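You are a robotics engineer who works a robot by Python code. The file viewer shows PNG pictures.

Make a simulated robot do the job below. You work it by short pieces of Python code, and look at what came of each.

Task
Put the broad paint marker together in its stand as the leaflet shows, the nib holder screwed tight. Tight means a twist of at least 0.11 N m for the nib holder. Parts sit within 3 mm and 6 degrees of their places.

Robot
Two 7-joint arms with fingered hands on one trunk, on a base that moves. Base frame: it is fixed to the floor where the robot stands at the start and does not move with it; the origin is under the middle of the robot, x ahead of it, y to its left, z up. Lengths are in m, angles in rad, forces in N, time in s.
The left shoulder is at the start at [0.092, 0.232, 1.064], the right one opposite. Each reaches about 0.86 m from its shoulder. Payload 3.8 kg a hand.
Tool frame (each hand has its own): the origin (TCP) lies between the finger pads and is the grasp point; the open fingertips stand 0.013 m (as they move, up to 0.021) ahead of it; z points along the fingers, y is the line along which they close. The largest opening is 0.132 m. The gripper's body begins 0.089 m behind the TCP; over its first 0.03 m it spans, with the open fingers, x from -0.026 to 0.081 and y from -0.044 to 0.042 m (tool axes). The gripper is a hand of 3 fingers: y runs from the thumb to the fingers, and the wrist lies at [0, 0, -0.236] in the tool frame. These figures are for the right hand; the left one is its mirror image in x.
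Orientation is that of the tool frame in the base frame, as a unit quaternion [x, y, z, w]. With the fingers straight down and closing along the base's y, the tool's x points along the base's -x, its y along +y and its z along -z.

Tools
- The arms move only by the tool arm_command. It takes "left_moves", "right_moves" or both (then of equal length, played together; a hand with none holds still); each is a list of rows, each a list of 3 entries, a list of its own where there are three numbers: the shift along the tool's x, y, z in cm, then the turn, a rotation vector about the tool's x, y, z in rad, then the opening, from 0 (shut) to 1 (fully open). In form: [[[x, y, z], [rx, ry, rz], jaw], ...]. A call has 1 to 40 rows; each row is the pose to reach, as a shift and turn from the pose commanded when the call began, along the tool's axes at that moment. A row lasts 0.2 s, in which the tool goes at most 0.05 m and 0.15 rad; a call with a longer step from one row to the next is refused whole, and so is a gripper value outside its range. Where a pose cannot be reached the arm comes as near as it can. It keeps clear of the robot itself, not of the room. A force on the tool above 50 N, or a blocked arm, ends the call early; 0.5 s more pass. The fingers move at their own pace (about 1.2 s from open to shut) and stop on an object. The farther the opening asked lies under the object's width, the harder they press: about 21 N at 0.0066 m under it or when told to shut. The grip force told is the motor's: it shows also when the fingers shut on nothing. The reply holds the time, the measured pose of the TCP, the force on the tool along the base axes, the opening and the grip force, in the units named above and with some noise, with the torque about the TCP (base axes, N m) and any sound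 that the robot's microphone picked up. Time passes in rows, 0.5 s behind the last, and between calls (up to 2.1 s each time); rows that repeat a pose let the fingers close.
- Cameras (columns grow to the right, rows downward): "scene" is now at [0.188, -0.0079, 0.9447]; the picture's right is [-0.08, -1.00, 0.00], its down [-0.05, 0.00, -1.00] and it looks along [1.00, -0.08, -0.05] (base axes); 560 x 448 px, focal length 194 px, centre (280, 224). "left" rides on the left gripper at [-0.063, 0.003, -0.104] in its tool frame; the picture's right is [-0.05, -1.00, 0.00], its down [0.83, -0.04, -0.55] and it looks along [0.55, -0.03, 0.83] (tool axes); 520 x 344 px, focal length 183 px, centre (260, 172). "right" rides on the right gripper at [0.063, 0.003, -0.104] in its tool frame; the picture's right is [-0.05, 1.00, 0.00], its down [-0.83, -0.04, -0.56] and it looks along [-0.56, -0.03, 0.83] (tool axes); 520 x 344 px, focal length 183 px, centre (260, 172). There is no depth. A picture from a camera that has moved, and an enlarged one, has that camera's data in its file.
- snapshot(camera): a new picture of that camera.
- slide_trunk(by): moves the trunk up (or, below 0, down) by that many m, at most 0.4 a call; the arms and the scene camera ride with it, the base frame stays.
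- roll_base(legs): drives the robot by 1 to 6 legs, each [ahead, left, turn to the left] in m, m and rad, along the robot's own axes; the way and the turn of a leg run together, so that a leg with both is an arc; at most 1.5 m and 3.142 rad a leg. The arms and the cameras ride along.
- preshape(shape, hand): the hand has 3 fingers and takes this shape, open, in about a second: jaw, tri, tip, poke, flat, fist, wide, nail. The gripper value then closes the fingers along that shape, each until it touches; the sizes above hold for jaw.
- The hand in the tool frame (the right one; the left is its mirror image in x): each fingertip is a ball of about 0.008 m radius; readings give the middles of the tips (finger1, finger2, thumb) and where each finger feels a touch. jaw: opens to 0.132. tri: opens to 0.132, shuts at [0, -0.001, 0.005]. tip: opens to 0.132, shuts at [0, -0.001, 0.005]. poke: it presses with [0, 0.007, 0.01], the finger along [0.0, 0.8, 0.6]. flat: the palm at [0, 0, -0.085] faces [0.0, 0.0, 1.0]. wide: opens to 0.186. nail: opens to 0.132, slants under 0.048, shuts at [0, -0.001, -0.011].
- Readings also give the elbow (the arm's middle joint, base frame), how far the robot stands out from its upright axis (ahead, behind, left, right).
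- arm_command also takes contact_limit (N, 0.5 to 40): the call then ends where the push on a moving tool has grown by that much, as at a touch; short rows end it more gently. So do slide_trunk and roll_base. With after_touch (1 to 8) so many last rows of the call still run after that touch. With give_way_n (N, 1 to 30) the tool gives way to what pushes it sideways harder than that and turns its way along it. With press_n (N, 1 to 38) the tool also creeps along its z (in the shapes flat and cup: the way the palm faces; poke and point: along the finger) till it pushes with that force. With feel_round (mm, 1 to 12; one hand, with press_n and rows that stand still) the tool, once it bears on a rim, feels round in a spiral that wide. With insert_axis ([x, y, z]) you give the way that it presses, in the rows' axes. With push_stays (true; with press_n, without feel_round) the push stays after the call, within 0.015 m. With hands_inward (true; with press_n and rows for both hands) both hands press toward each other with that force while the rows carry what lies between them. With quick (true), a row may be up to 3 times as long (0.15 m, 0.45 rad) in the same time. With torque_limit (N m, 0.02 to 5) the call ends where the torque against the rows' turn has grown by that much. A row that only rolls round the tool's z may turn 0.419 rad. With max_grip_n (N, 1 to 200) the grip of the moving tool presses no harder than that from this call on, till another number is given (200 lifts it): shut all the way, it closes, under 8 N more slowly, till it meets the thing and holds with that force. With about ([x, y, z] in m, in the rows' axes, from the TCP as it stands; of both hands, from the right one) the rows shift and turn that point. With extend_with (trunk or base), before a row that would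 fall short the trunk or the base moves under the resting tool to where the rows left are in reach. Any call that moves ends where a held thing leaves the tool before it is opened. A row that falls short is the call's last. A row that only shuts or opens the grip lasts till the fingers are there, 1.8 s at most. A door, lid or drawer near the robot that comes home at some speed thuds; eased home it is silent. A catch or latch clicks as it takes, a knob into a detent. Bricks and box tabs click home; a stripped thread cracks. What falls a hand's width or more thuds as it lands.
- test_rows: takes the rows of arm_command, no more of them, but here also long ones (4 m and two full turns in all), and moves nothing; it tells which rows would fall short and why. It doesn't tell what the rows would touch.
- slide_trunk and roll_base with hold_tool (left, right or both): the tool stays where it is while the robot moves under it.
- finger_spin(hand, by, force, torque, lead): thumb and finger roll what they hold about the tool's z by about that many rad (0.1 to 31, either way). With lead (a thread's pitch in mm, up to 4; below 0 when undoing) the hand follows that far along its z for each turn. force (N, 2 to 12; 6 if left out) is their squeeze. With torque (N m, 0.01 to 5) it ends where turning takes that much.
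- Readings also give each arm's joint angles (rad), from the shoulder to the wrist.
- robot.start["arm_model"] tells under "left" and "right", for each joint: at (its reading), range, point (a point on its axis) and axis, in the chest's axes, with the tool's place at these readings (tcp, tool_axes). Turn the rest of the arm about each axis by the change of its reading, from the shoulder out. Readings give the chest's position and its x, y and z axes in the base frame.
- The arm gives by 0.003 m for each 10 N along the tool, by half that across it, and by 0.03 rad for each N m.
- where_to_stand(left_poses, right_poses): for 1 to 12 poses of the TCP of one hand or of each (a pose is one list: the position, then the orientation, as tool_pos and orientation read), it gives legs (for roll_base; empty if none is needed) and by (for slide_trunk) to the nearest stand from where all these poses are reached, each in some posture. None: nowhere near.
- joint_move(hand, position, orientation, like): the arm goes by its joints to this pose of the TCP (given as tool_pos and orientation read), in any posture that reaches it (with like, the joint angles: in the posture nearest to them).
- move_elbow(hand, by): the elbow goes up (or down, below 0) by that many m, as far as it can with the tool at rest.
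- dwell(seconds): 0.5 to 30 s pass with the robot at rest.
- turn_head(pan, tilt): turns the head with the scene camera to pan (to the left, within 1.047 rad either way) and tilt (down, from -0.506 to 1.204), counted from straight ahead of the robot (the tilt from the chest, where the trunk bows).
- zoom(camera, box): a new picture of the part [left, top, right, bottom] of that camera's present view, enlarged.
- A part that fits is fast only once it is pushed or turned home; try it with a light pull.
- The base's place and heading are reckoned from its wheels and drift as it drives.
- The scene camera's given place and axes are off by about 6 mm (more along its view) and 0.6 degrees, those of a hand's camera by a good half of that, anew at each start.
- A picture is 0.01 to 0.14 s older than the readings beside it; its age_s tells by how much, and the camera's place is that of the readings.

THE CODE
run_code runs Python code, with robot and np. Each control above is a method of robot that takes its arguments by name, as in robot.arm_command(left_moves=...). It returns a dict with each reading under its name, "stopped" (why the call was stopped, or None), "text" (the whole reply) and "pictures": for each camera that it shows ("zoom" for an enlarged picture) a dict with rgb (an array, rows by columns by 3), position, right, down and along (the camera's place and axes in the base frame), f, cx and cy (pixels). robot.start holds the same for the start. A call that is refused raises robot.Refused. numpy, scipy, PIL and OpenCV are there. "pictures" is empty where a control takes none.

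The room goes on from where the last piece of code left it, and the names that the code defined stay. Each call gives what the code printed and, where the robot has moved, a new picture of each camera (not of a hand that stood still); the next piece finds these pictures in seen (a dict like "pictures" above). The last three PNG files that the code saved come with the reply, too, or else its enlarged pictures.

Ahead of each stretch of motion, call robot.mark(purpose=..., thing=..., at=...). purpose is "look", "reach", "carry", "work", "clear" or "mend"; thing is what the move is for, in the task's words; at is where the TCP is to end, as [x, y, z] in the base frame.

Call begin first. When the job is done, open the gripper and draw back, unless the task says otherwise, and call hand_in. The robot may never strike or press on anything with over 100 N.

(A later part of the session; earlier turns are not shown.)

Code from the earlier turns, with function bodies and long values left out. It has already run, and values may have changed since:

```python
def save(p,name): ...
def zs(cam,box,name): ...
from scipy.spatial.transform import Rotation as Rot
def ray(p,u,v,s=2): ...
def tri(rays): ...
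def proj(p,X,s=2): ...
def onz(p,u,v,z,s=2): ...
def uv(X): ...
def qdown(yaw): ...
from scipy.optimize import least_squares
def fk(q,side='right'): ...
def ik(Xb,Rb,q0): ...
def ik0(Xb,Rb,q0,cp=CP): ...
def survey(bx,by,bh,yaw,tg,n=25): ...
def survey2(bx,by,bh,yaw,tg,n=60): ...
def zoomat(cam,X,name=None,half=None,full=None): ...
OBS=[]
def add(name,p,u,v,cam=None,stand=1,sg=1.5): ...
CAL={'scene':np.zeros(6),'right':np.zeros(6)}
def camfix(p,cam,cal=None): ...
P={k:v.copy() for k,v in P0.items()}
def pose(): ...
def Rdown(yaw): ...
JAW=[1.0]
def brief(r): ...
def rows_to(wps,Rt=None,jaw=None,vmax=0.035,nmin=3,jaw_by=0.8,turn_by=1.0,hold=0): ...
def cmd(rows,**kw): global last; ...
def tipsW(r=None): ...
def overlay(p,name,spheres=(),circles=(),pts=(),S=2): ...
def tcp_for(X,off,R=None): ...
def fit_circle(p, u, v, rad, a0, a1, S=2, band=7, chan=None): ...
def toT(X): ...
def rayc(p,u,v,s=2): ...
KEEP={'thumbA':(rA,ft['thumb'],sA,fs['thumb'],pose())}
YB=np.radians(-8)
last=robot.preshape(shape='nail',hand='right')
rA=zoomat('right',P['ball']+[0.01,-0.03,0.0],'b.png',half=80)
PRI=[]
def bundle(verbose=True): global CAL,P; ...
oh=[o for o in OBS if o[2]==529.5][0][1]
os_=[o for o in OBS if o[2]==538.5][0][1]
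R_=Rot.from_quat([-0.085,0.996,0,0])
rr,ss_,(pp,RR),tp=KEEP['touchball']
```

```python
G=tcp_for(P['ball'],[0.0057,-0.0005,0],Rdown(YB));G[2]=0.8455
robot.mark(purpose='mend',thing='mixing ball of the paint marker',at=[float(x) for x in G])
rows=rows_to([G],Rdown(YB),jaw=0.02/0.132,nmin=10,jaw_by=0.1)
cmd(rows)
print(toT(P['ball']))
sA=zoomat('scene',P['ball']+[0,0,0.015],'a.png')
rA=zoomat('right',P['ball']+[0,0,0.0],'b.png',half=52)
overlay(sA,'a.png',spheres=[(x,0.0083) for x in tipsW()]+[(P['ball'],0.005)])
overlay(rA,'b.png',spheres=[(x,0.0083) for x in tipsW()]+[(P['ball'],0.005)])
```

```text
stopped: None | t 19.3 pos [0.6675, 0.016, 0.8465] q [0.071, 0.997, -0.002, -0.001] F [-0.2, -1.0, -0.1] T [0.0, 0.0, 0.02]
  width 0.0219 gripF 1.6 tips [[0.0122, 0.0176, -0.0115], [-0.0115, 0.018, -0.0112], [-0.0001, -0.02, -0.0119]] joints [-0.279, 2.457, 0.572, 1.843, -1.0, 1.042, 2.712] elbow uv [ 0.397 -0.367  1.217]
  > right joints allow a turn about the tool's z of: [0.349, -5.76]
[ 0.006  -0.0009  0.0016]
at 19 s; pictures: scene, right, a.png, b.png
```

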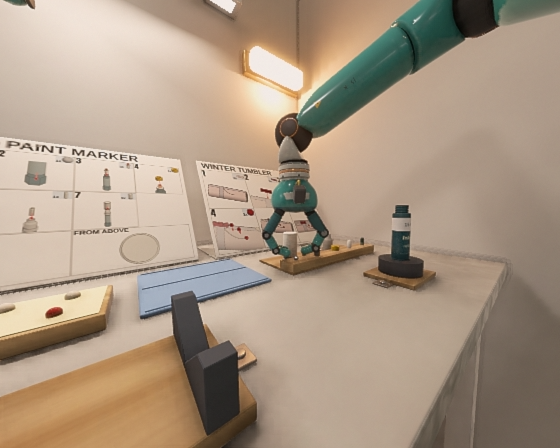

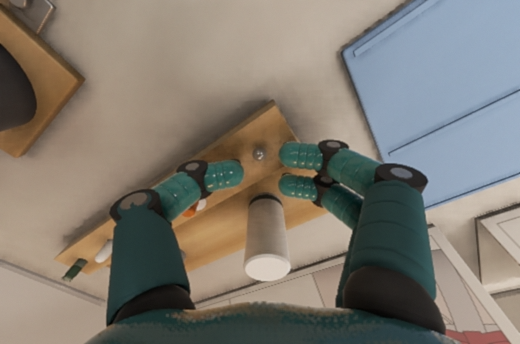

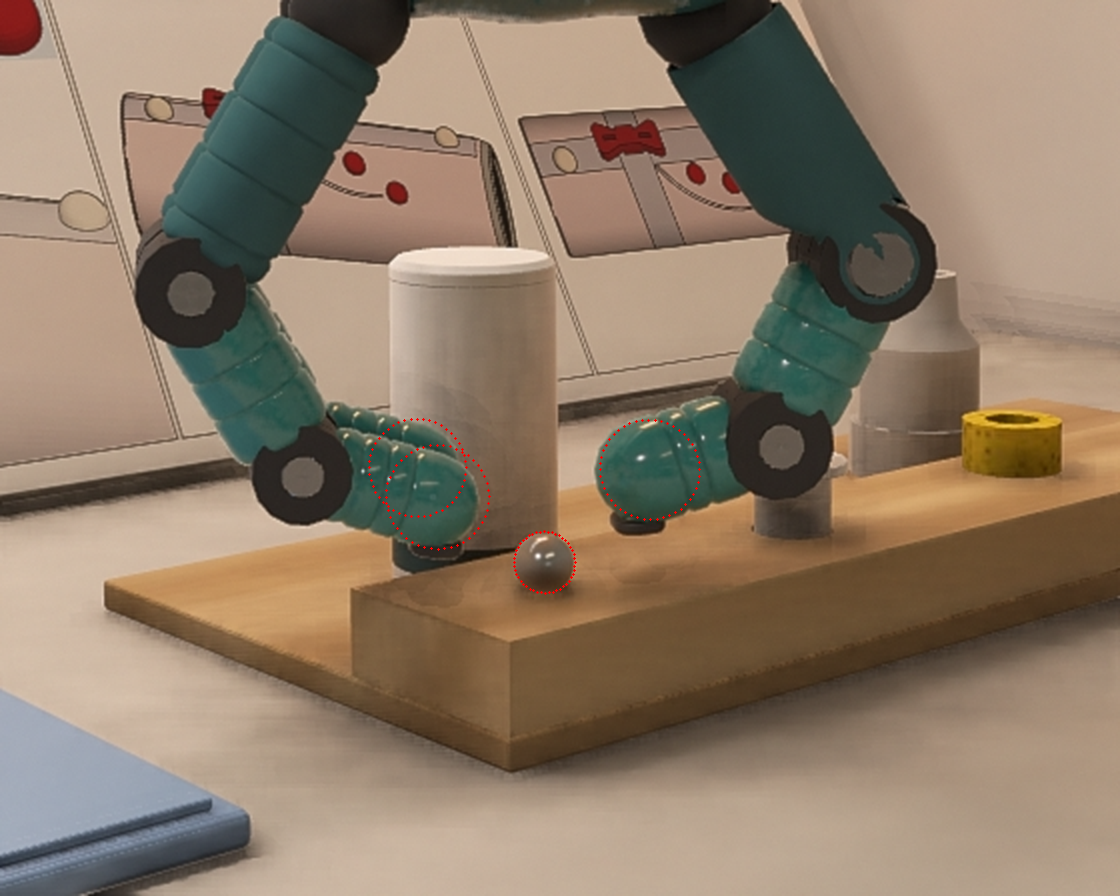

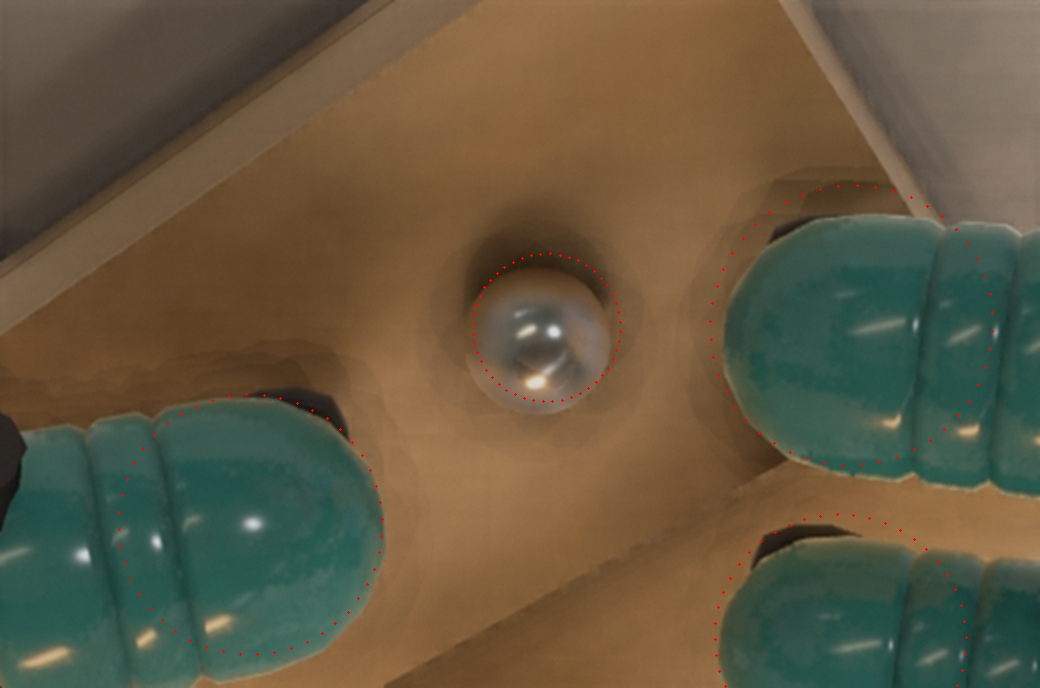

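```python
add('ball',rA,*fit_circle(rA,539,340,74,0,360)[:2],sg=1.5)
j=JAW[0]
cmd([[[-0.03,-0.04,0.3],[0,0,0],j],[[-0.03,-0.04,0.5],[0,0,0],j]]+[[[-0.03,-0.04,0.55],[0,0,0],j]]*3,press_n=3)
print(toT(P['ball']))
rA=zoomat('right',P['ball']+[0,0,0.0],'b.png',half=52)
sA=zoomat('scene',P['ball']+[0,0,0.015],'a.png')
```

```text
stopped: None | t 20.5 pos [0.6653, 0.0144, 0.8378] q [0.071, 0.997, -0.002, -0.001] F [-0.1, -0.7, 2.2] T [0.0, 0.01, 0.0]
  width 0.0211 gripF 0.1 tips [[0.0122, 0.0176, -0.0115], [-0.0115, 0.018, -0.0112], [-0.0001, -0.0188, -0.0126]] joints [-0.298, 2.464, 0.565, 1.847, -1.007, 1.016, 2.714] elbow uv [ 0.395 -0.362  1.218]
  > right_mean force: [0.14, -0.84, 2.77]
  > right_touch: [[0.0121, 0.0177, -0.0032], -, [-0.0003, -0.019, -0.0033]]
  > right joints allow a turn about the tool's z of: [0.349, -5.76]
[ 0.0041  0.001  -0.0071]
at 21 s; pictures: scene, right, b.png, a.png
```

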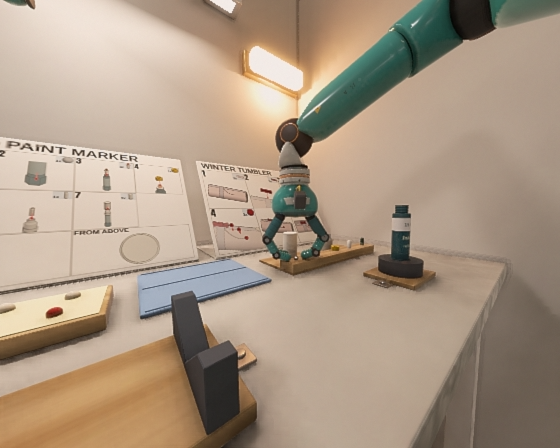

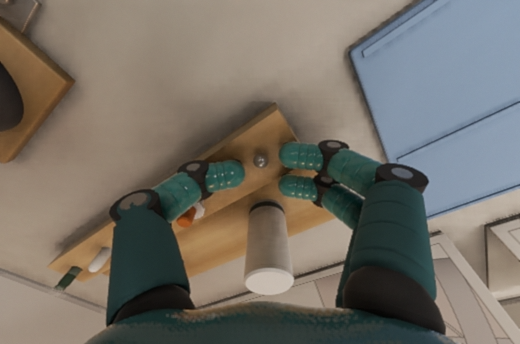

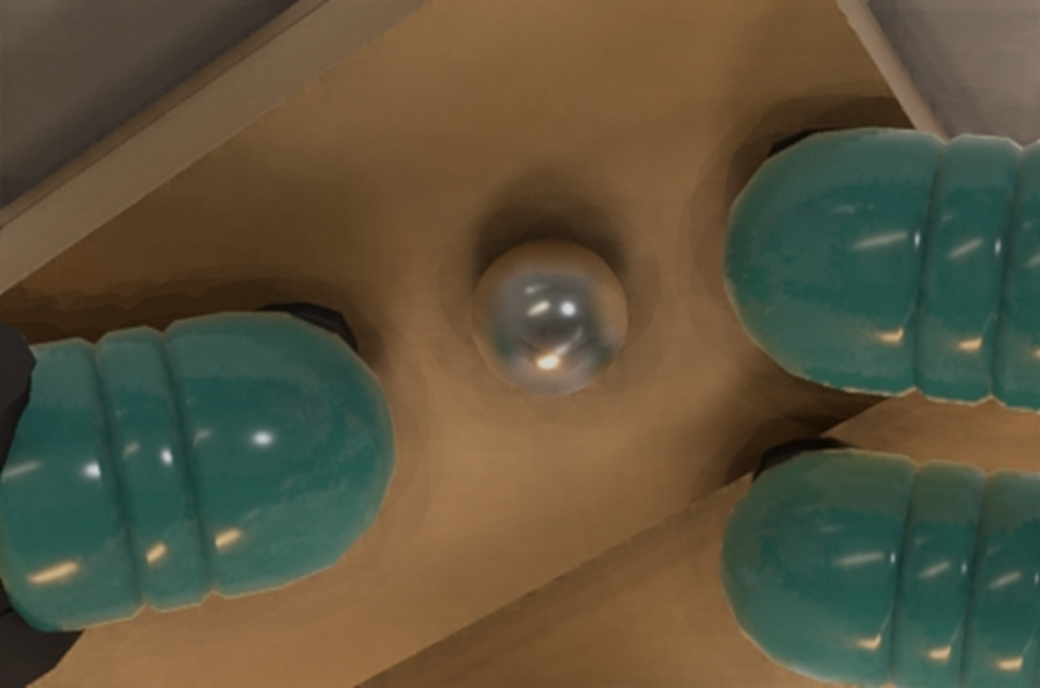

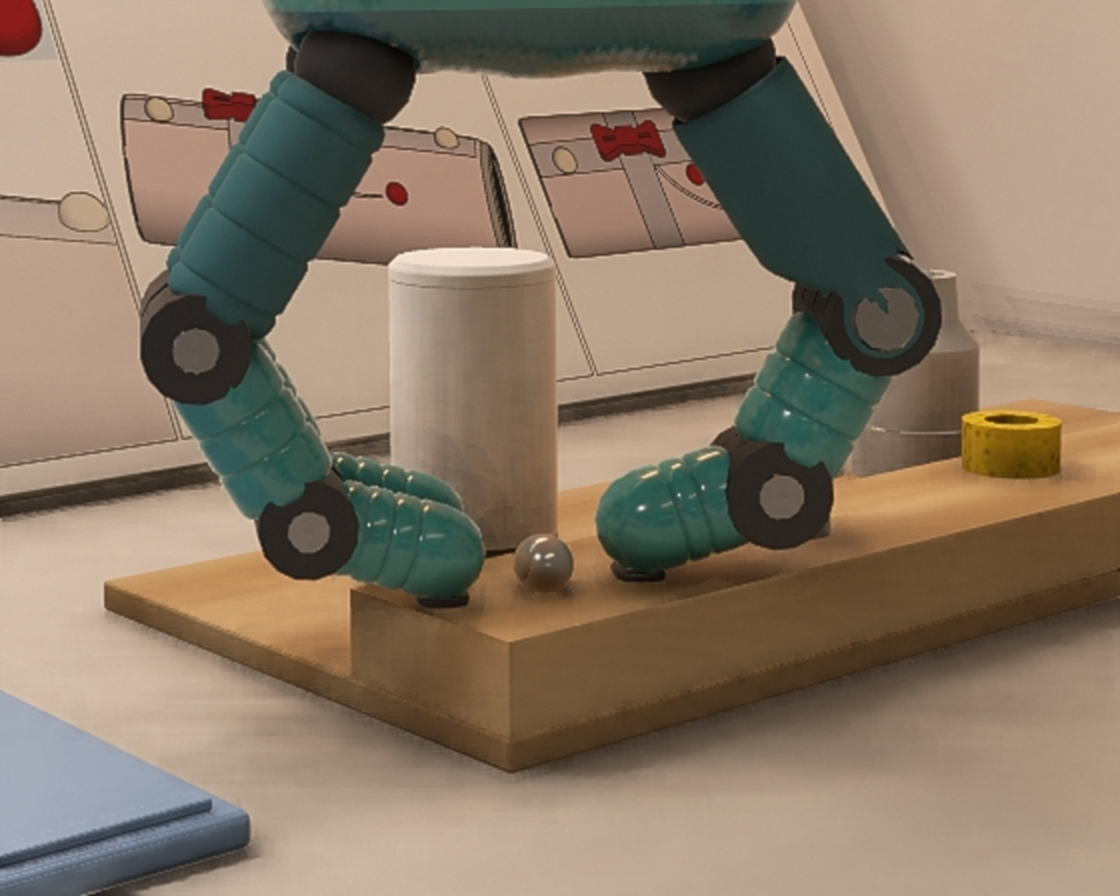

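```python
cmd([[[0,0,0],[0,0,0],0.0]]*2,press_n=3,max_grip_n=5)
rA=zoomat('right',P['ball']+[0,0,0.0],'b.png',half=52)
sA=zoomat('scene',P['ball']+[0,0,0.015],'a.png')
```

```text
stopped: None | t 21.4 pos [0.6653, 0.0147, 0.8375] q [0.071, 0.997, -0.002, -0.001] F [-0.2, -0.1, 1.5] T [0.01, 0.02, 0.0]
  width 0.0068 gripF 0.1 tips [[0.012, 0.0094, -0.011], [-0.0125, 0.0092, -0.011], [0.0005, -0.0118, -0.0108]] joints [-0.298, 2.464, 0.565, 1.847, -1.007, 1.014, 2.714] elbow uv [ 0.398 -0.364  1.217]
  > right_mean force: [0.13, -0.23, 2.74]
  > right_touch: [[0.0101, 0.0083, -0.0052], [-0.0127, 0.0095, -0.0043], [-0.0003, -0.0119, -0.004]]
  > right joints allow a turn about the tool's z of: [0.349, -5.76]
at 21 s; pictures: scene, right, b.png, a.png
```

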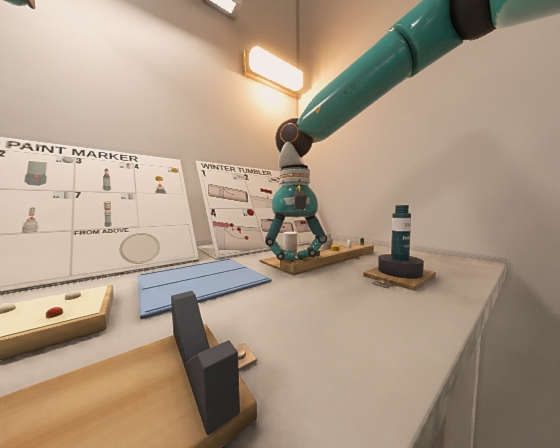

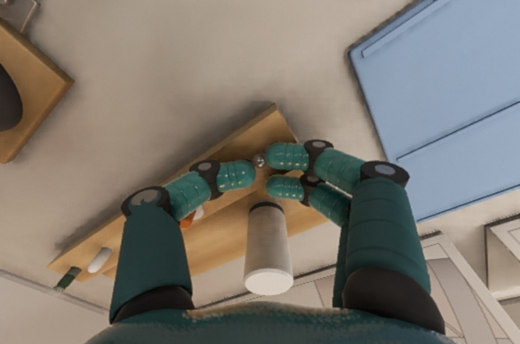

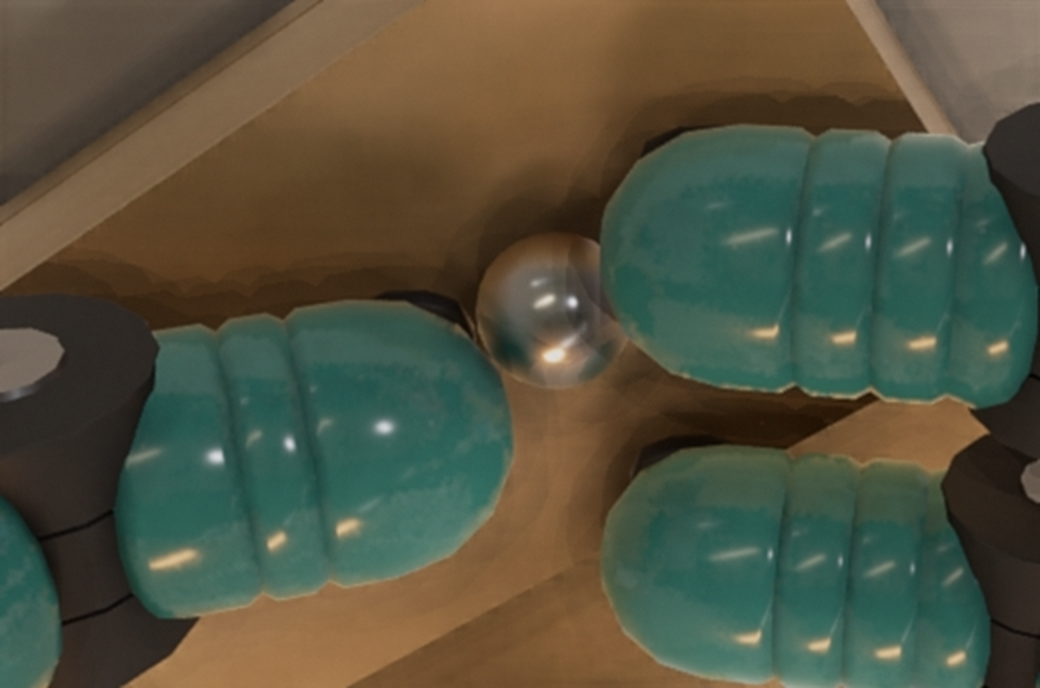

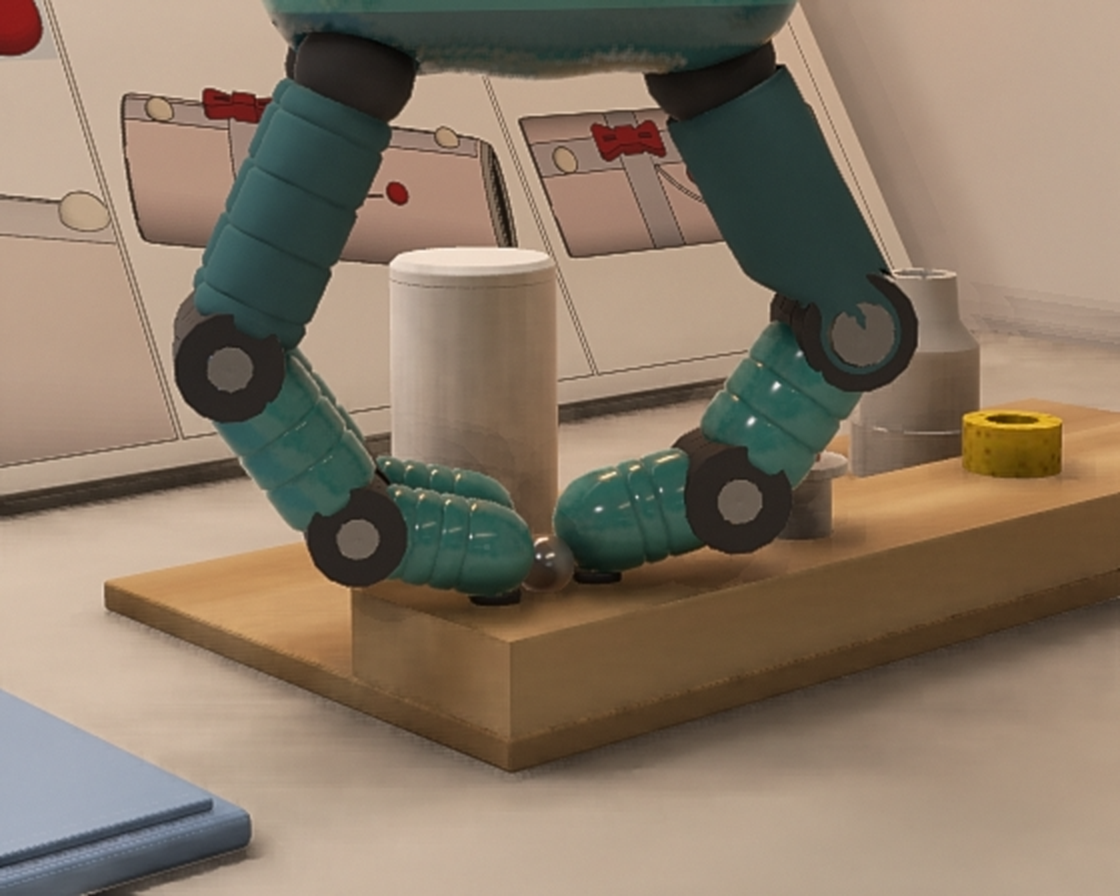

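```python
cmd([[[0,0,0],[0,0,0],0.0]]*3,press_n=3,max_grip_n=5)
rA=zoomat('right',P['ball']+[0,0,0.0],'b.png',half=52)
sA=zoomat('scene',P['ball']+[0,0,0.015],'a.png')
```

```text
stopped: None | t 22.3 pos [0.6652, 0.0146, 0.8376] q [0.071, 0.997, -0.001, 0.0] F [-0.1, 0.2, 2.9] T [0.01, 0.04, -0.02]
  width 0.0011 gripF 5.3 tips [[0.0126, 0.0091, -0.0112], [-0.0115, 0.0047, -0.0126], [-0.0009, -0.0102, -0.0112]] joints [-0.298, 2.464, 0.565, 1.847, -1.007, 1.016, 2.712] elbow uv [ 0.398 -0.364  1.217]
  > right_mean force: [0.04, 0.33, 3.0]
  > right_touch: [[0.01, 0.0063, -0.0052], -, [0.0041, -0.005, -0.0078]]
  > right joints allow a turn about the tool's z of: [0.349, -5.76]
at 22 s; pictures: scene, right, b.png, a.png
```

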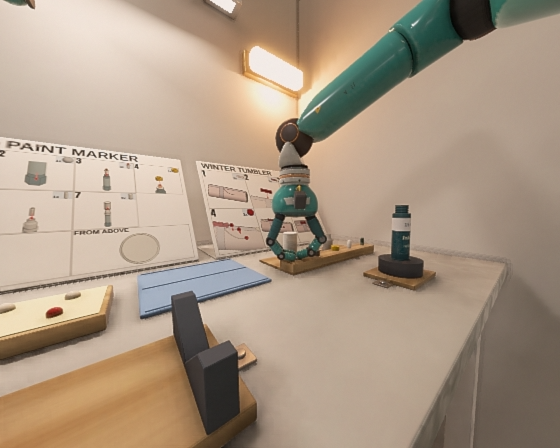

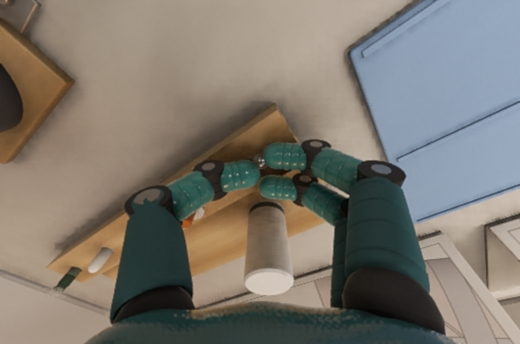

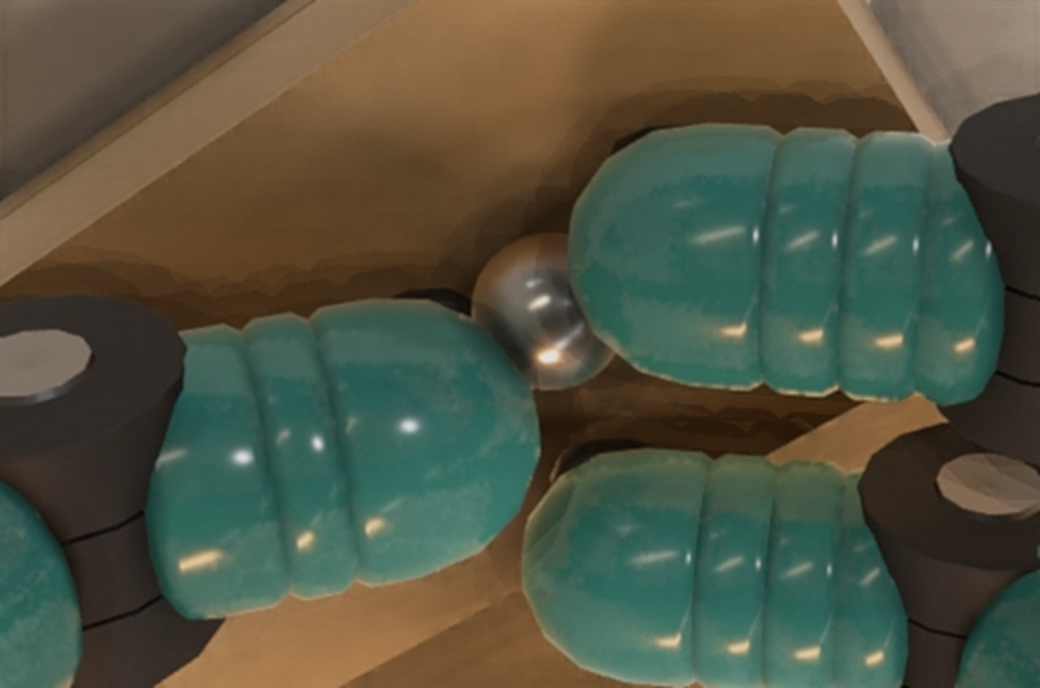

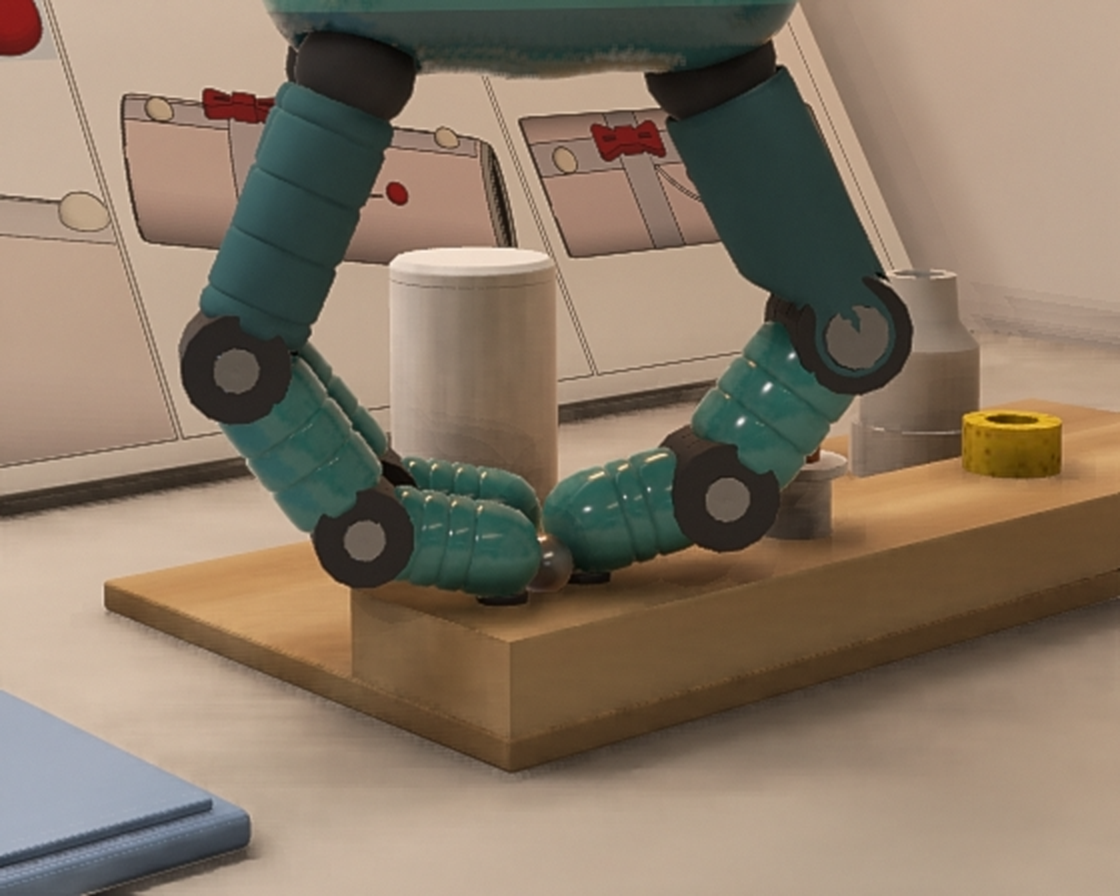

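```python
robot.mark(purpose='carry',thing='mixing ball of the paint marker',at=[0.587,-0.151,0.948])
cmd([[[0,0,-0.3],[0,0,0],0.0],[[0,0,-0.8],[0,0,0],0.0],[[0,0,-1.2],[0,0,0],0.0]])
rA=zoomat('right',pose()[0]+[-0.005,0,0.005],'b.png',half=52)
sA=zoomat('scene',P['ball']+[0,0,0.015],'a.png')
```

```text
stopped: None | t 23.3 pos [0.6683, 0.0174, 0.8492] q [0.071, 0.997, -0.002, -0.001] F [0.6, 0.3, -0.3] T [-0.02, 0.01, 0.0]
  width 0.0006 gripF 4.9 tips [[0.0126, 0.0091, -0.0112], [-0.0123, 0.0035, -0.0121], [-0.0009, -0.0102, -0.0112]] joints [-0.272, 2.459, 0.567, 1.84, -0.993, 1.045, 2.705] elbow uv [ 0.394 -0.366  1.219]
  > right_touch: [[0.0077, 0.0042, -0.0066], -, [0.004, -0.0044, -0.0067]]
  > right joints allow a turn about the tool's z of: [0.349, -5.76]
at 23 s; pictures: scene, right, b.png, a.png
```

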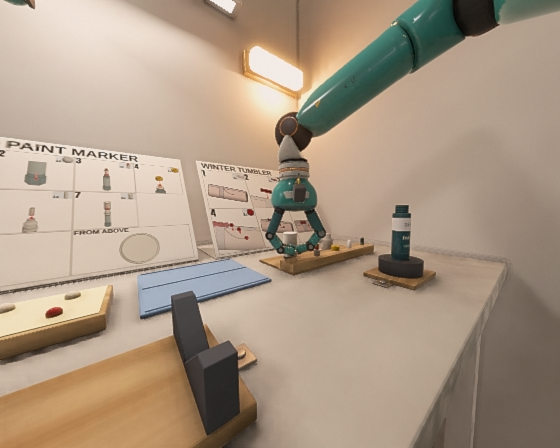

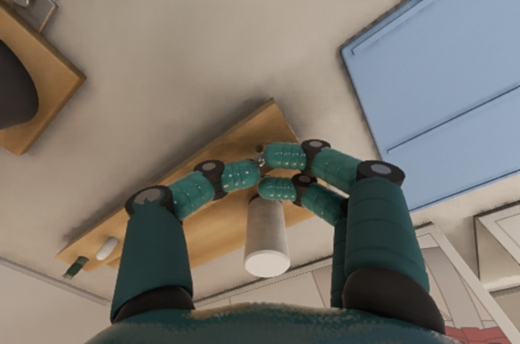

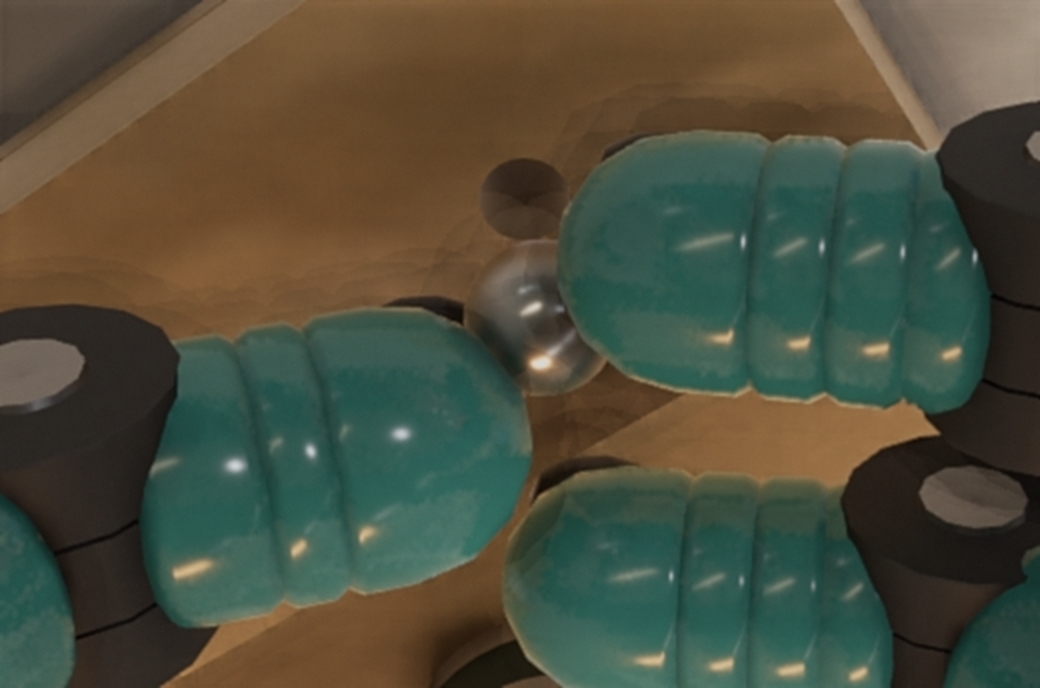

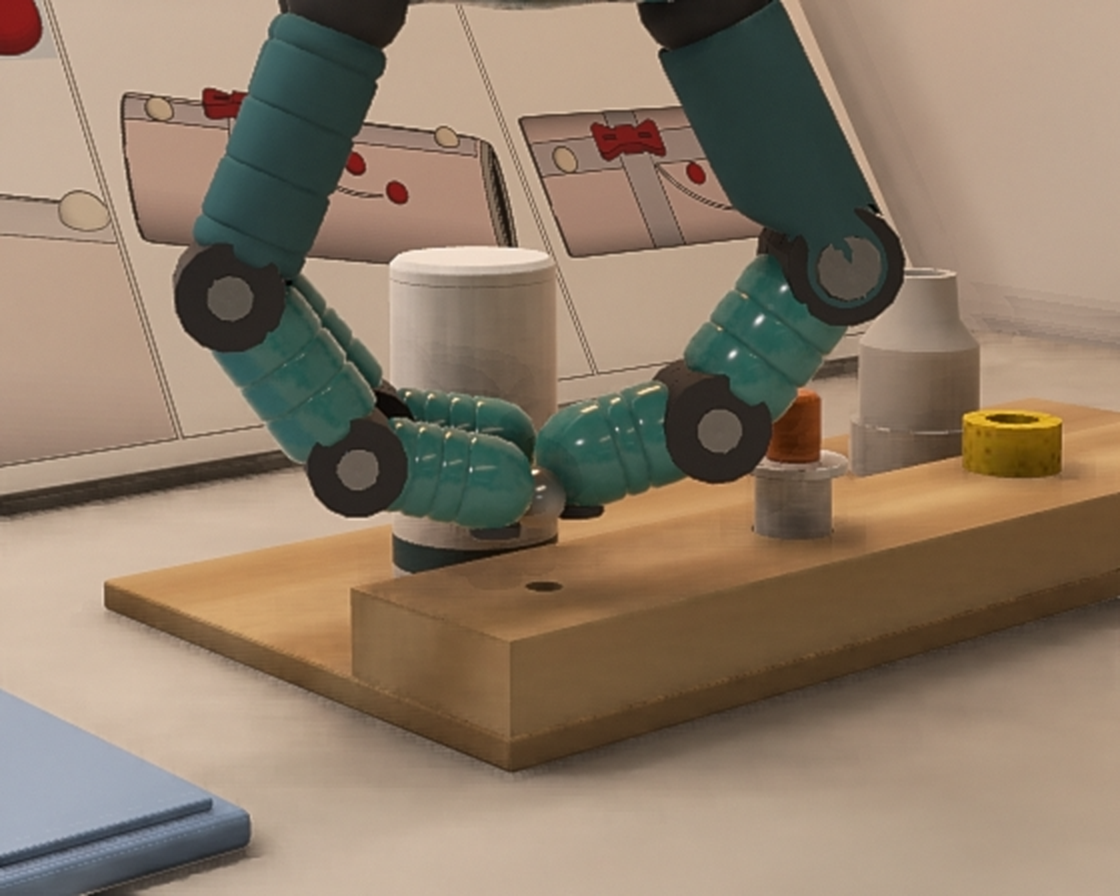

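```python
G=tcp_for(P['barrel']+[0,0,0.0125],[0.0058,-0.0005,-0.0067],Rdown(YB));print(G)
rows=rows_to([[0.66,0.004,0.905],[0.625,-0.07,0.966],[0.595,-0.135,0.966],G],Rdown(YB),vmax=0.03)
print(len(rows),robot.test_rows(right_moves=rows)['text'])
cmd(rows)
rA=zoomat('right',P['barrel']+[0,0,0.005],'b.png',half=52)
sA=zoomat('scene',P['barrel']+[0,0,0.005],'a.png')
```

```text
[ 0.5871 -0.1509  0.9518]
13 every row is in reach
right fingertips at the last pose, as now bent (base frame): [[0.575, -0.143, 0.962], [0.599, -0.151, 0.963], [0.585, -0.163, 0.962]]
stopped: None | t 26.4 pos [0.5876, -0.1536, 0.9508] q [0.07, 0.998, 0.001, 0.003] F [-0.3, 0.1, -0.7] T [0.01, 0.02, -0.03]
  width 0.0005 gripF 4.7 tips [[0.0126, 0.0091, -0.0112], [-0.0123, 0.0035, -0.0121], [-0.0009, -0.0102, -0.0112]] joints [0.086, 1.604, 0.942, 2.084, -1.29, 1.998, 2.697] elbow uv [ 0.25  -0.488  1.053]
  > right_touch: [[0.0088, 0.0042, -0.0076], -, [0.0042, -0.0038, -0.0079]]
  > right joints allow a turn about the tool's z of: [0.349, -5.585]
at 26 s; pictures: scene, right, b.png, a.png
```

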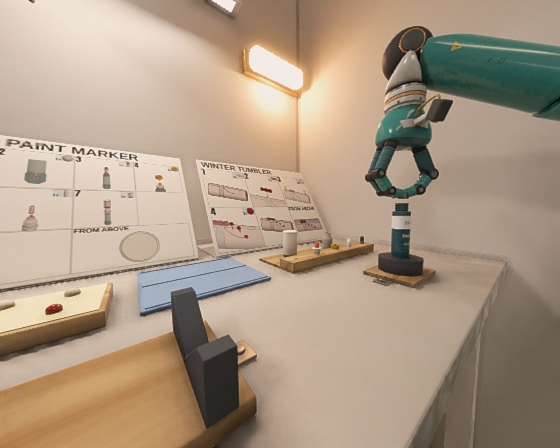

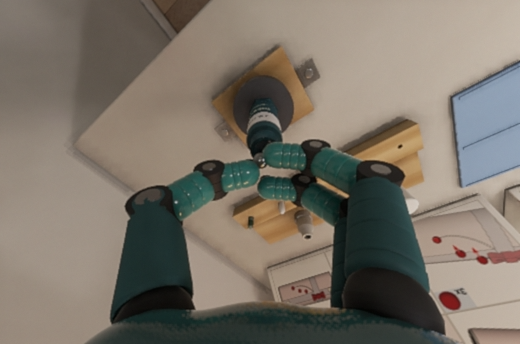

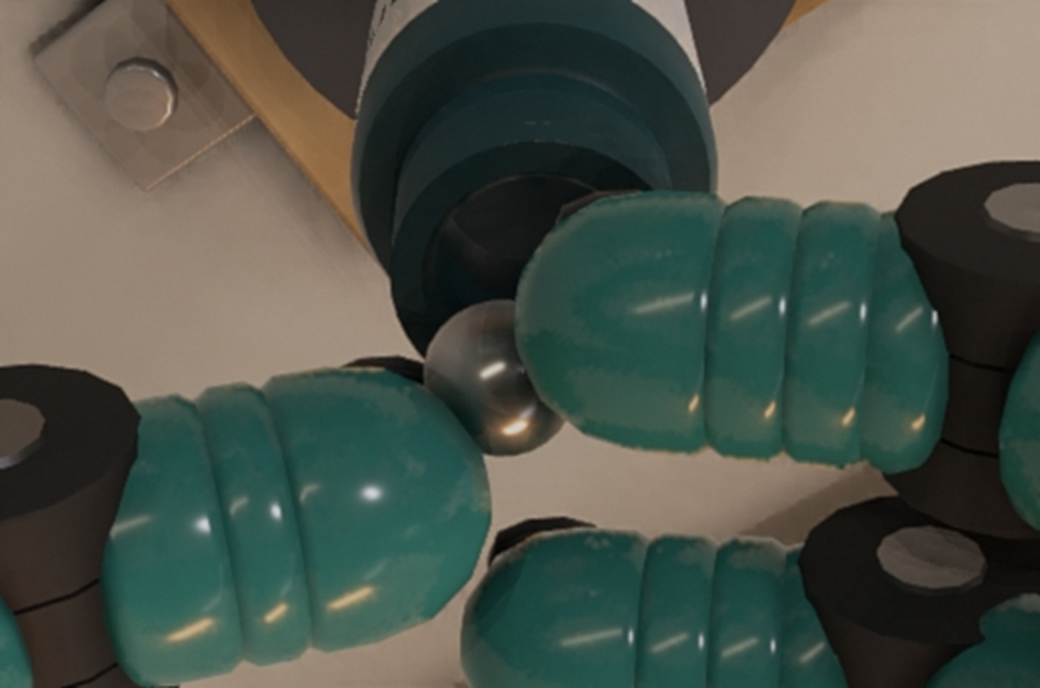

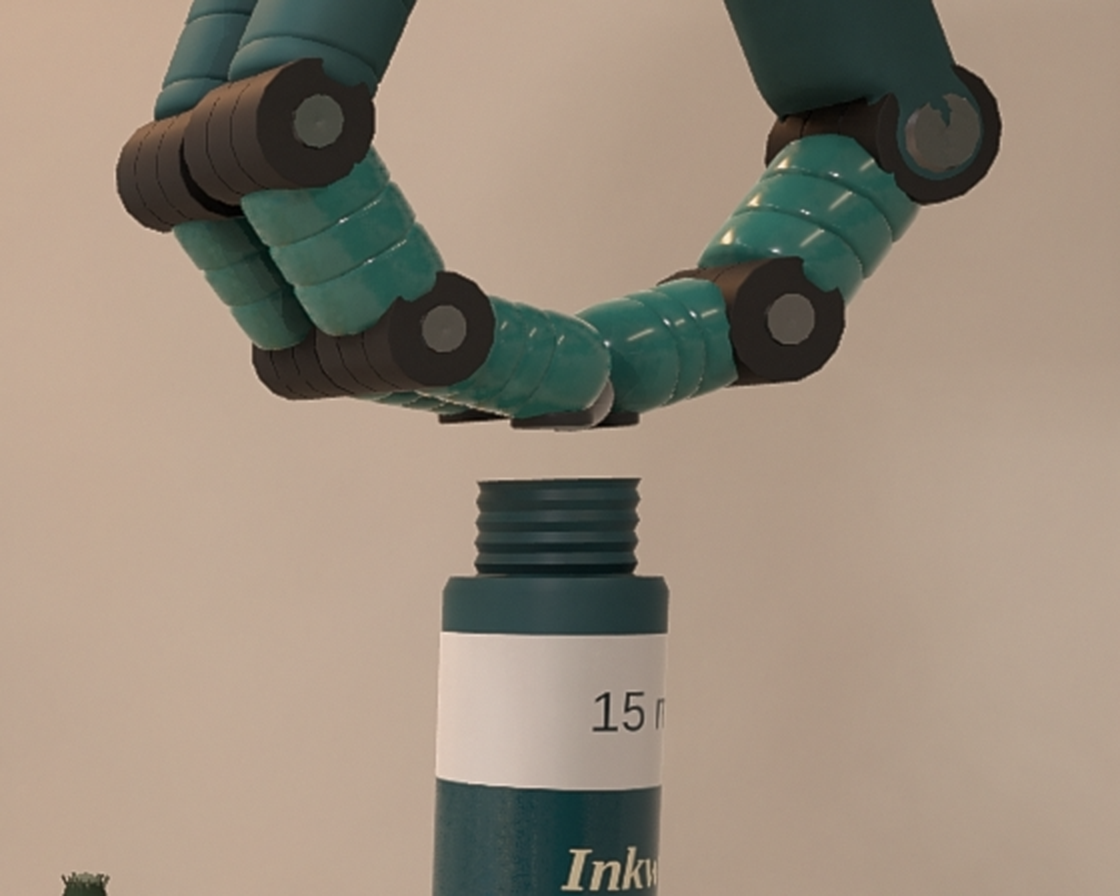

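```python
def rel(hp,sp):
    X,e_=tri([rayc(rA,*hp),rayc(sA,*sp)]);return X,e_
Xb,e1=rel((502,377),(575,394));Xm,e2=rel((540,279),(558.5,480))
print(Xb,e1,Xm,e2,toT(Xb),toT(Xm),toT(Xm)-toT(Xb))
rA2=dict(rA);rA2['rgb']=(255*(rA['rgb']/255.)**0.5).astype(np.uint8)
overlay(rA2,'b.png',spheres=[(Xb,0.005)],circles=[(Xm,0.0103),(Xm,0.0074)])
overlay(sA,'a.png',spheres=[(Xb,0.005)],circles=[(Xm,0.0103)])
```

```text
[ 0.5807 -0.1528  0.9584] [0.0004, 0.0004] [ 0.5806 -0.1502  0.946 ] [0.0003, 0.0003] [ 0.0069 -0.0001 -0.0076] [0.0075 0.0024 0.0047] [0.0006 0.0025 0.0124]
at 26 s; pictures: b.png, a.png
```

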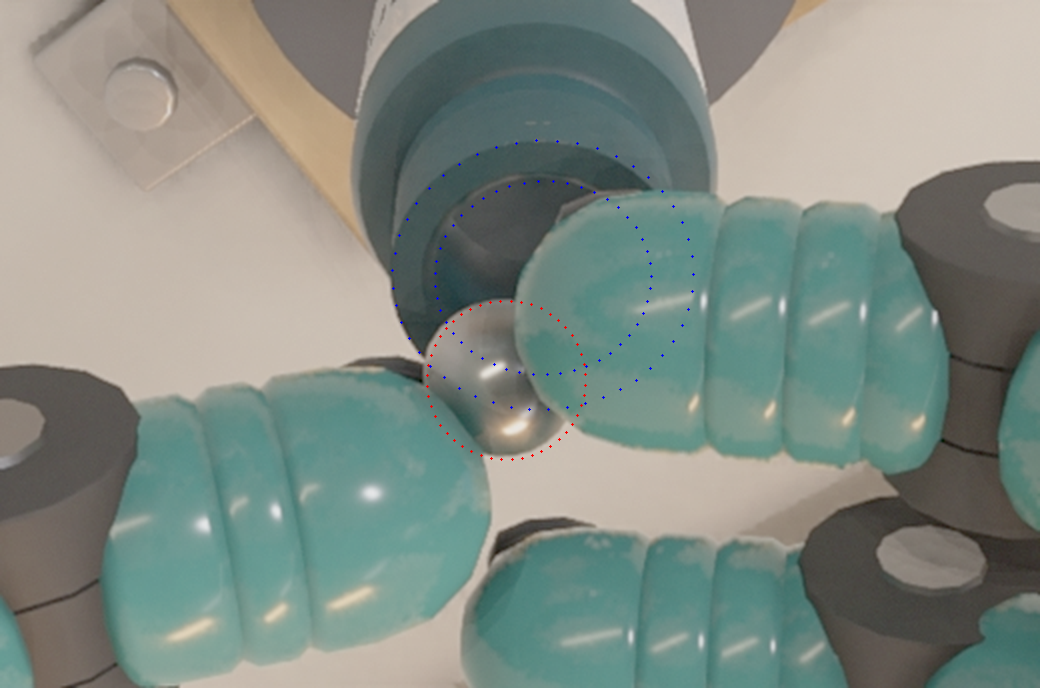

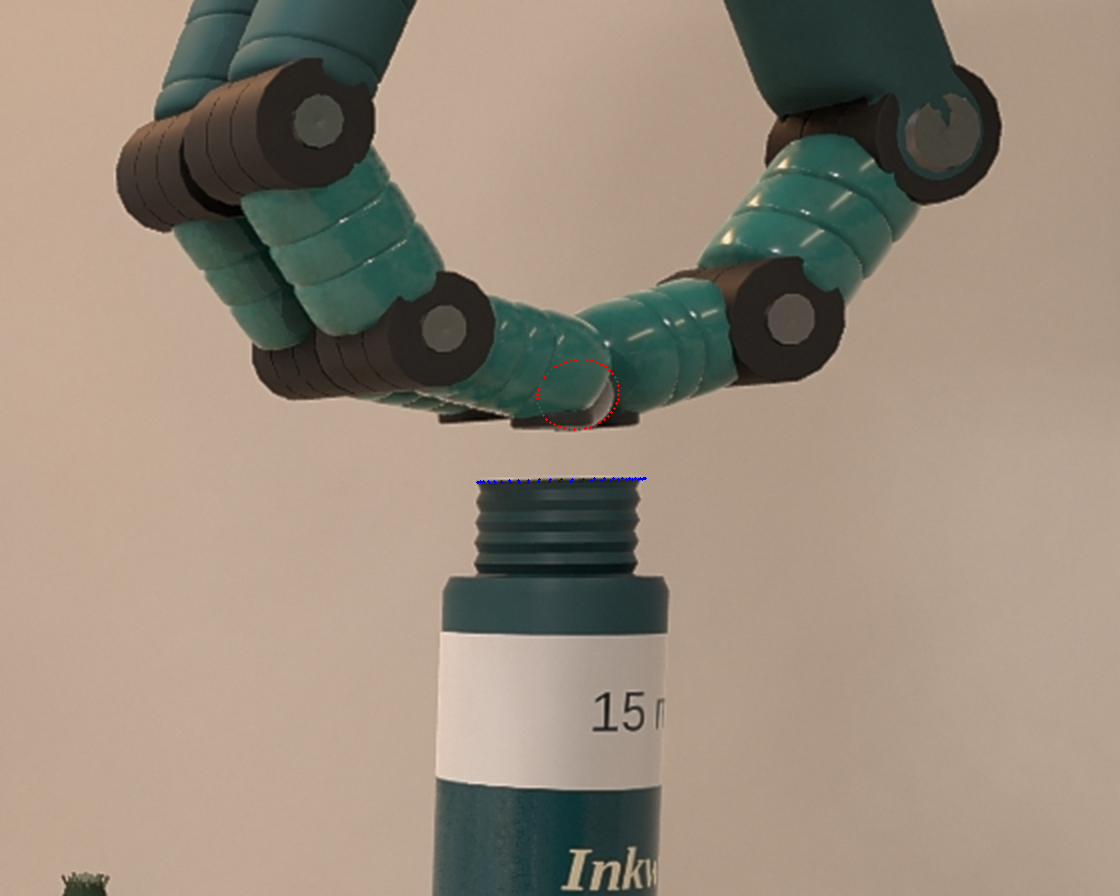

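```python
def step(d,n=2,jaw=None,**kw):
    j=JAW[0] if jaw is None else jaw
    return cmd([[[float(x)*(i+1)/n/10 for x in d],[0,0,0],j] for i in range(n)],**kw)
step([0.6,2.5,6.0])
rA=zoomat('right',P['barrel']+[0,0,0.005],'b.png',half=52)
sA=zoomat('scene',P['barrel']+[0,0,0.005],'a.png')
def bright(p,g=0.6):
    q=dict(p);q['rgb']=(255*(p['rgb']/255.)**g).astype(np.uint8);return q
overlay(bright(rA),'b.png')
```

```text
stopped: None | t 27.2 pos [0.5844, -0.152, 0.9444] q [0.07, 0.998, 0.0, 0.002] F [0.1, -0.9, 1.1] T [-0.01, -0.04, 0.02]
  width 0.0005 gripF 5.0 tips [[0.0126, 0.0091, -0.0112], [-0.0123, 0.0035, -0.0121], [-0.0009, -0.0102, -0.0112]] joints [0.021, 1.607, 0.962, 2.101, -1.295, 1.957, 2.697] elbow uv [ 0.246 -0.492  1.06 ]
  > right_touch: [[0.0082, 0.0034, -0.0072], -, [0.0037, -0.0044, -0.0079]]
  > right joints allow a turn about the tool's z of: [0.349, -5.585]
at 27 s; pictures: scene, right, a.png, b.png
```

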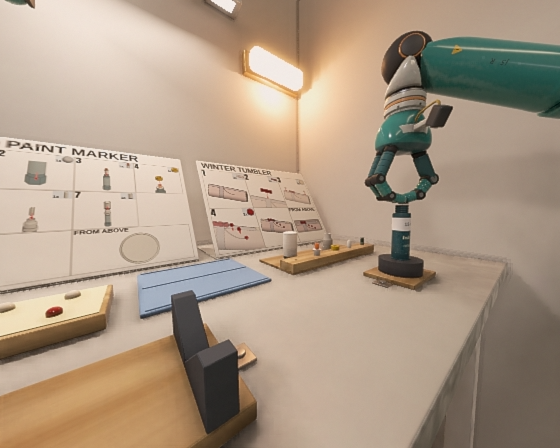

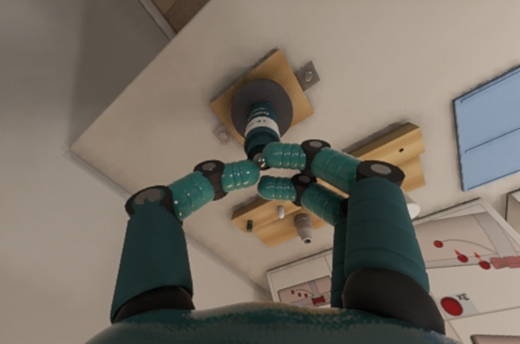

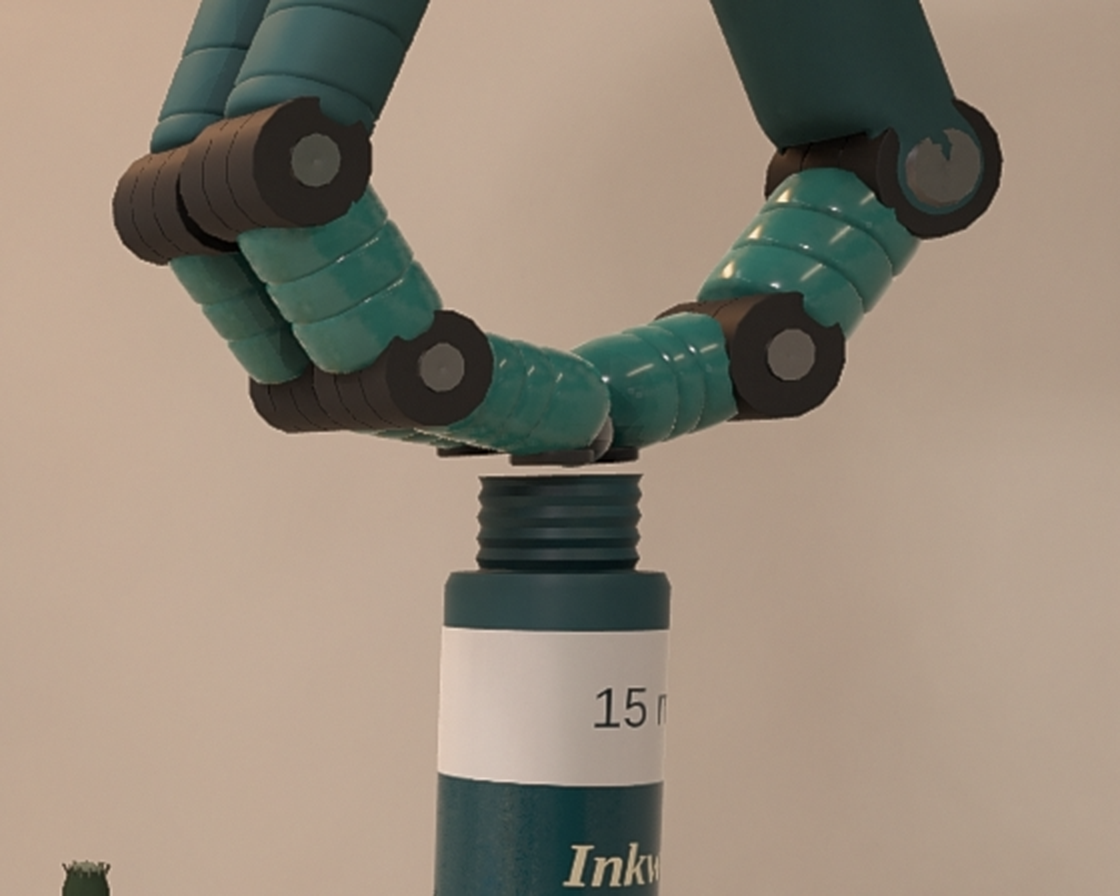

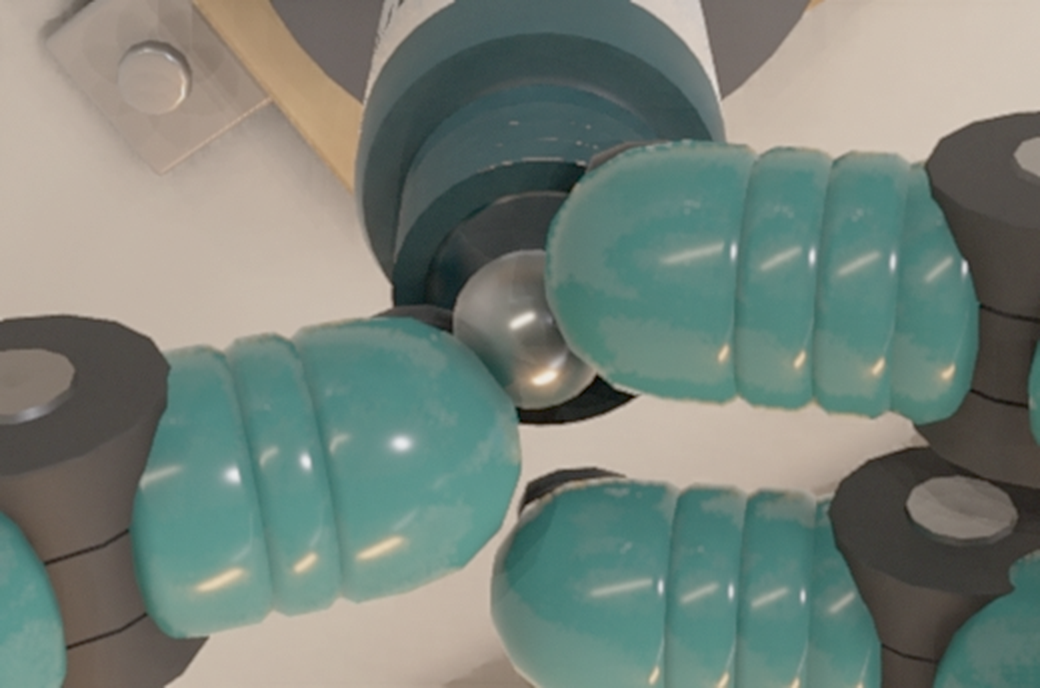

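```python
Xb,e1=rel((531,328),(574,429));Xm,e2=rel((546,294),(561,476))
print(Xb,e1,Xm,e2,toT(Xb),toT(Xm),toT(Xm)-toT(Xb))
```

```text
[ 0.5802 -0.1512  0.9528] [0.0003, 0.0003] [ 0.5815 -0.1505  0.9461] [0.0003, 0.0003] [ 0.0043  0.0002 -0.0084] [ 0.003   0.0011 -0.0017] [-0.0013  0.0009  0.0067]
at 27 s; pictures: none, as the robot has not moved
```

```python
d_=[-0.10,0.07,0.06]
cmd([[d_,[0,0,0],0.0],[d_,[0,0,0],0.0],[d_,[0,0,0],0.08],[d_,[0,0,0],0.16]])
rA=zoomat('right',P['barrel']+[0,0,0.0],'b.png',half=52)
sA=zoomat('scene',P['barrel']+[0,0,0.005],'a.png')
overlay(bright(rA,0.5),'b.png')
```

```text
stopped: None | t 29.1 pos [0.5849, -0.1492, 0.9438] q [0.07, 0.998, 0.0, 0.002] F [1.1, 0.3, -0.1] T [-0.01, -0.02, 0.01]
  width 0.0196 gripF 0.1 tips [[0.0121, 0.0182, -0.0092], [-0.012, 0.018, -0.0117], [-0.001, -0.0196, -0.0111]] joints [-0.042, 1.628, 1.014, 2.093, -1.281, 1.934, 2.691] elbow uv [ 0.245 -0.49   1.066]
  > right_mean force: [-0.12, 0.26, 0.23]
  > right joints allow a turn about the tool's z of: [0.349, -5.585]
  > heard: thud
at 29 s; pictures: scene, right, a.png, b.png
```

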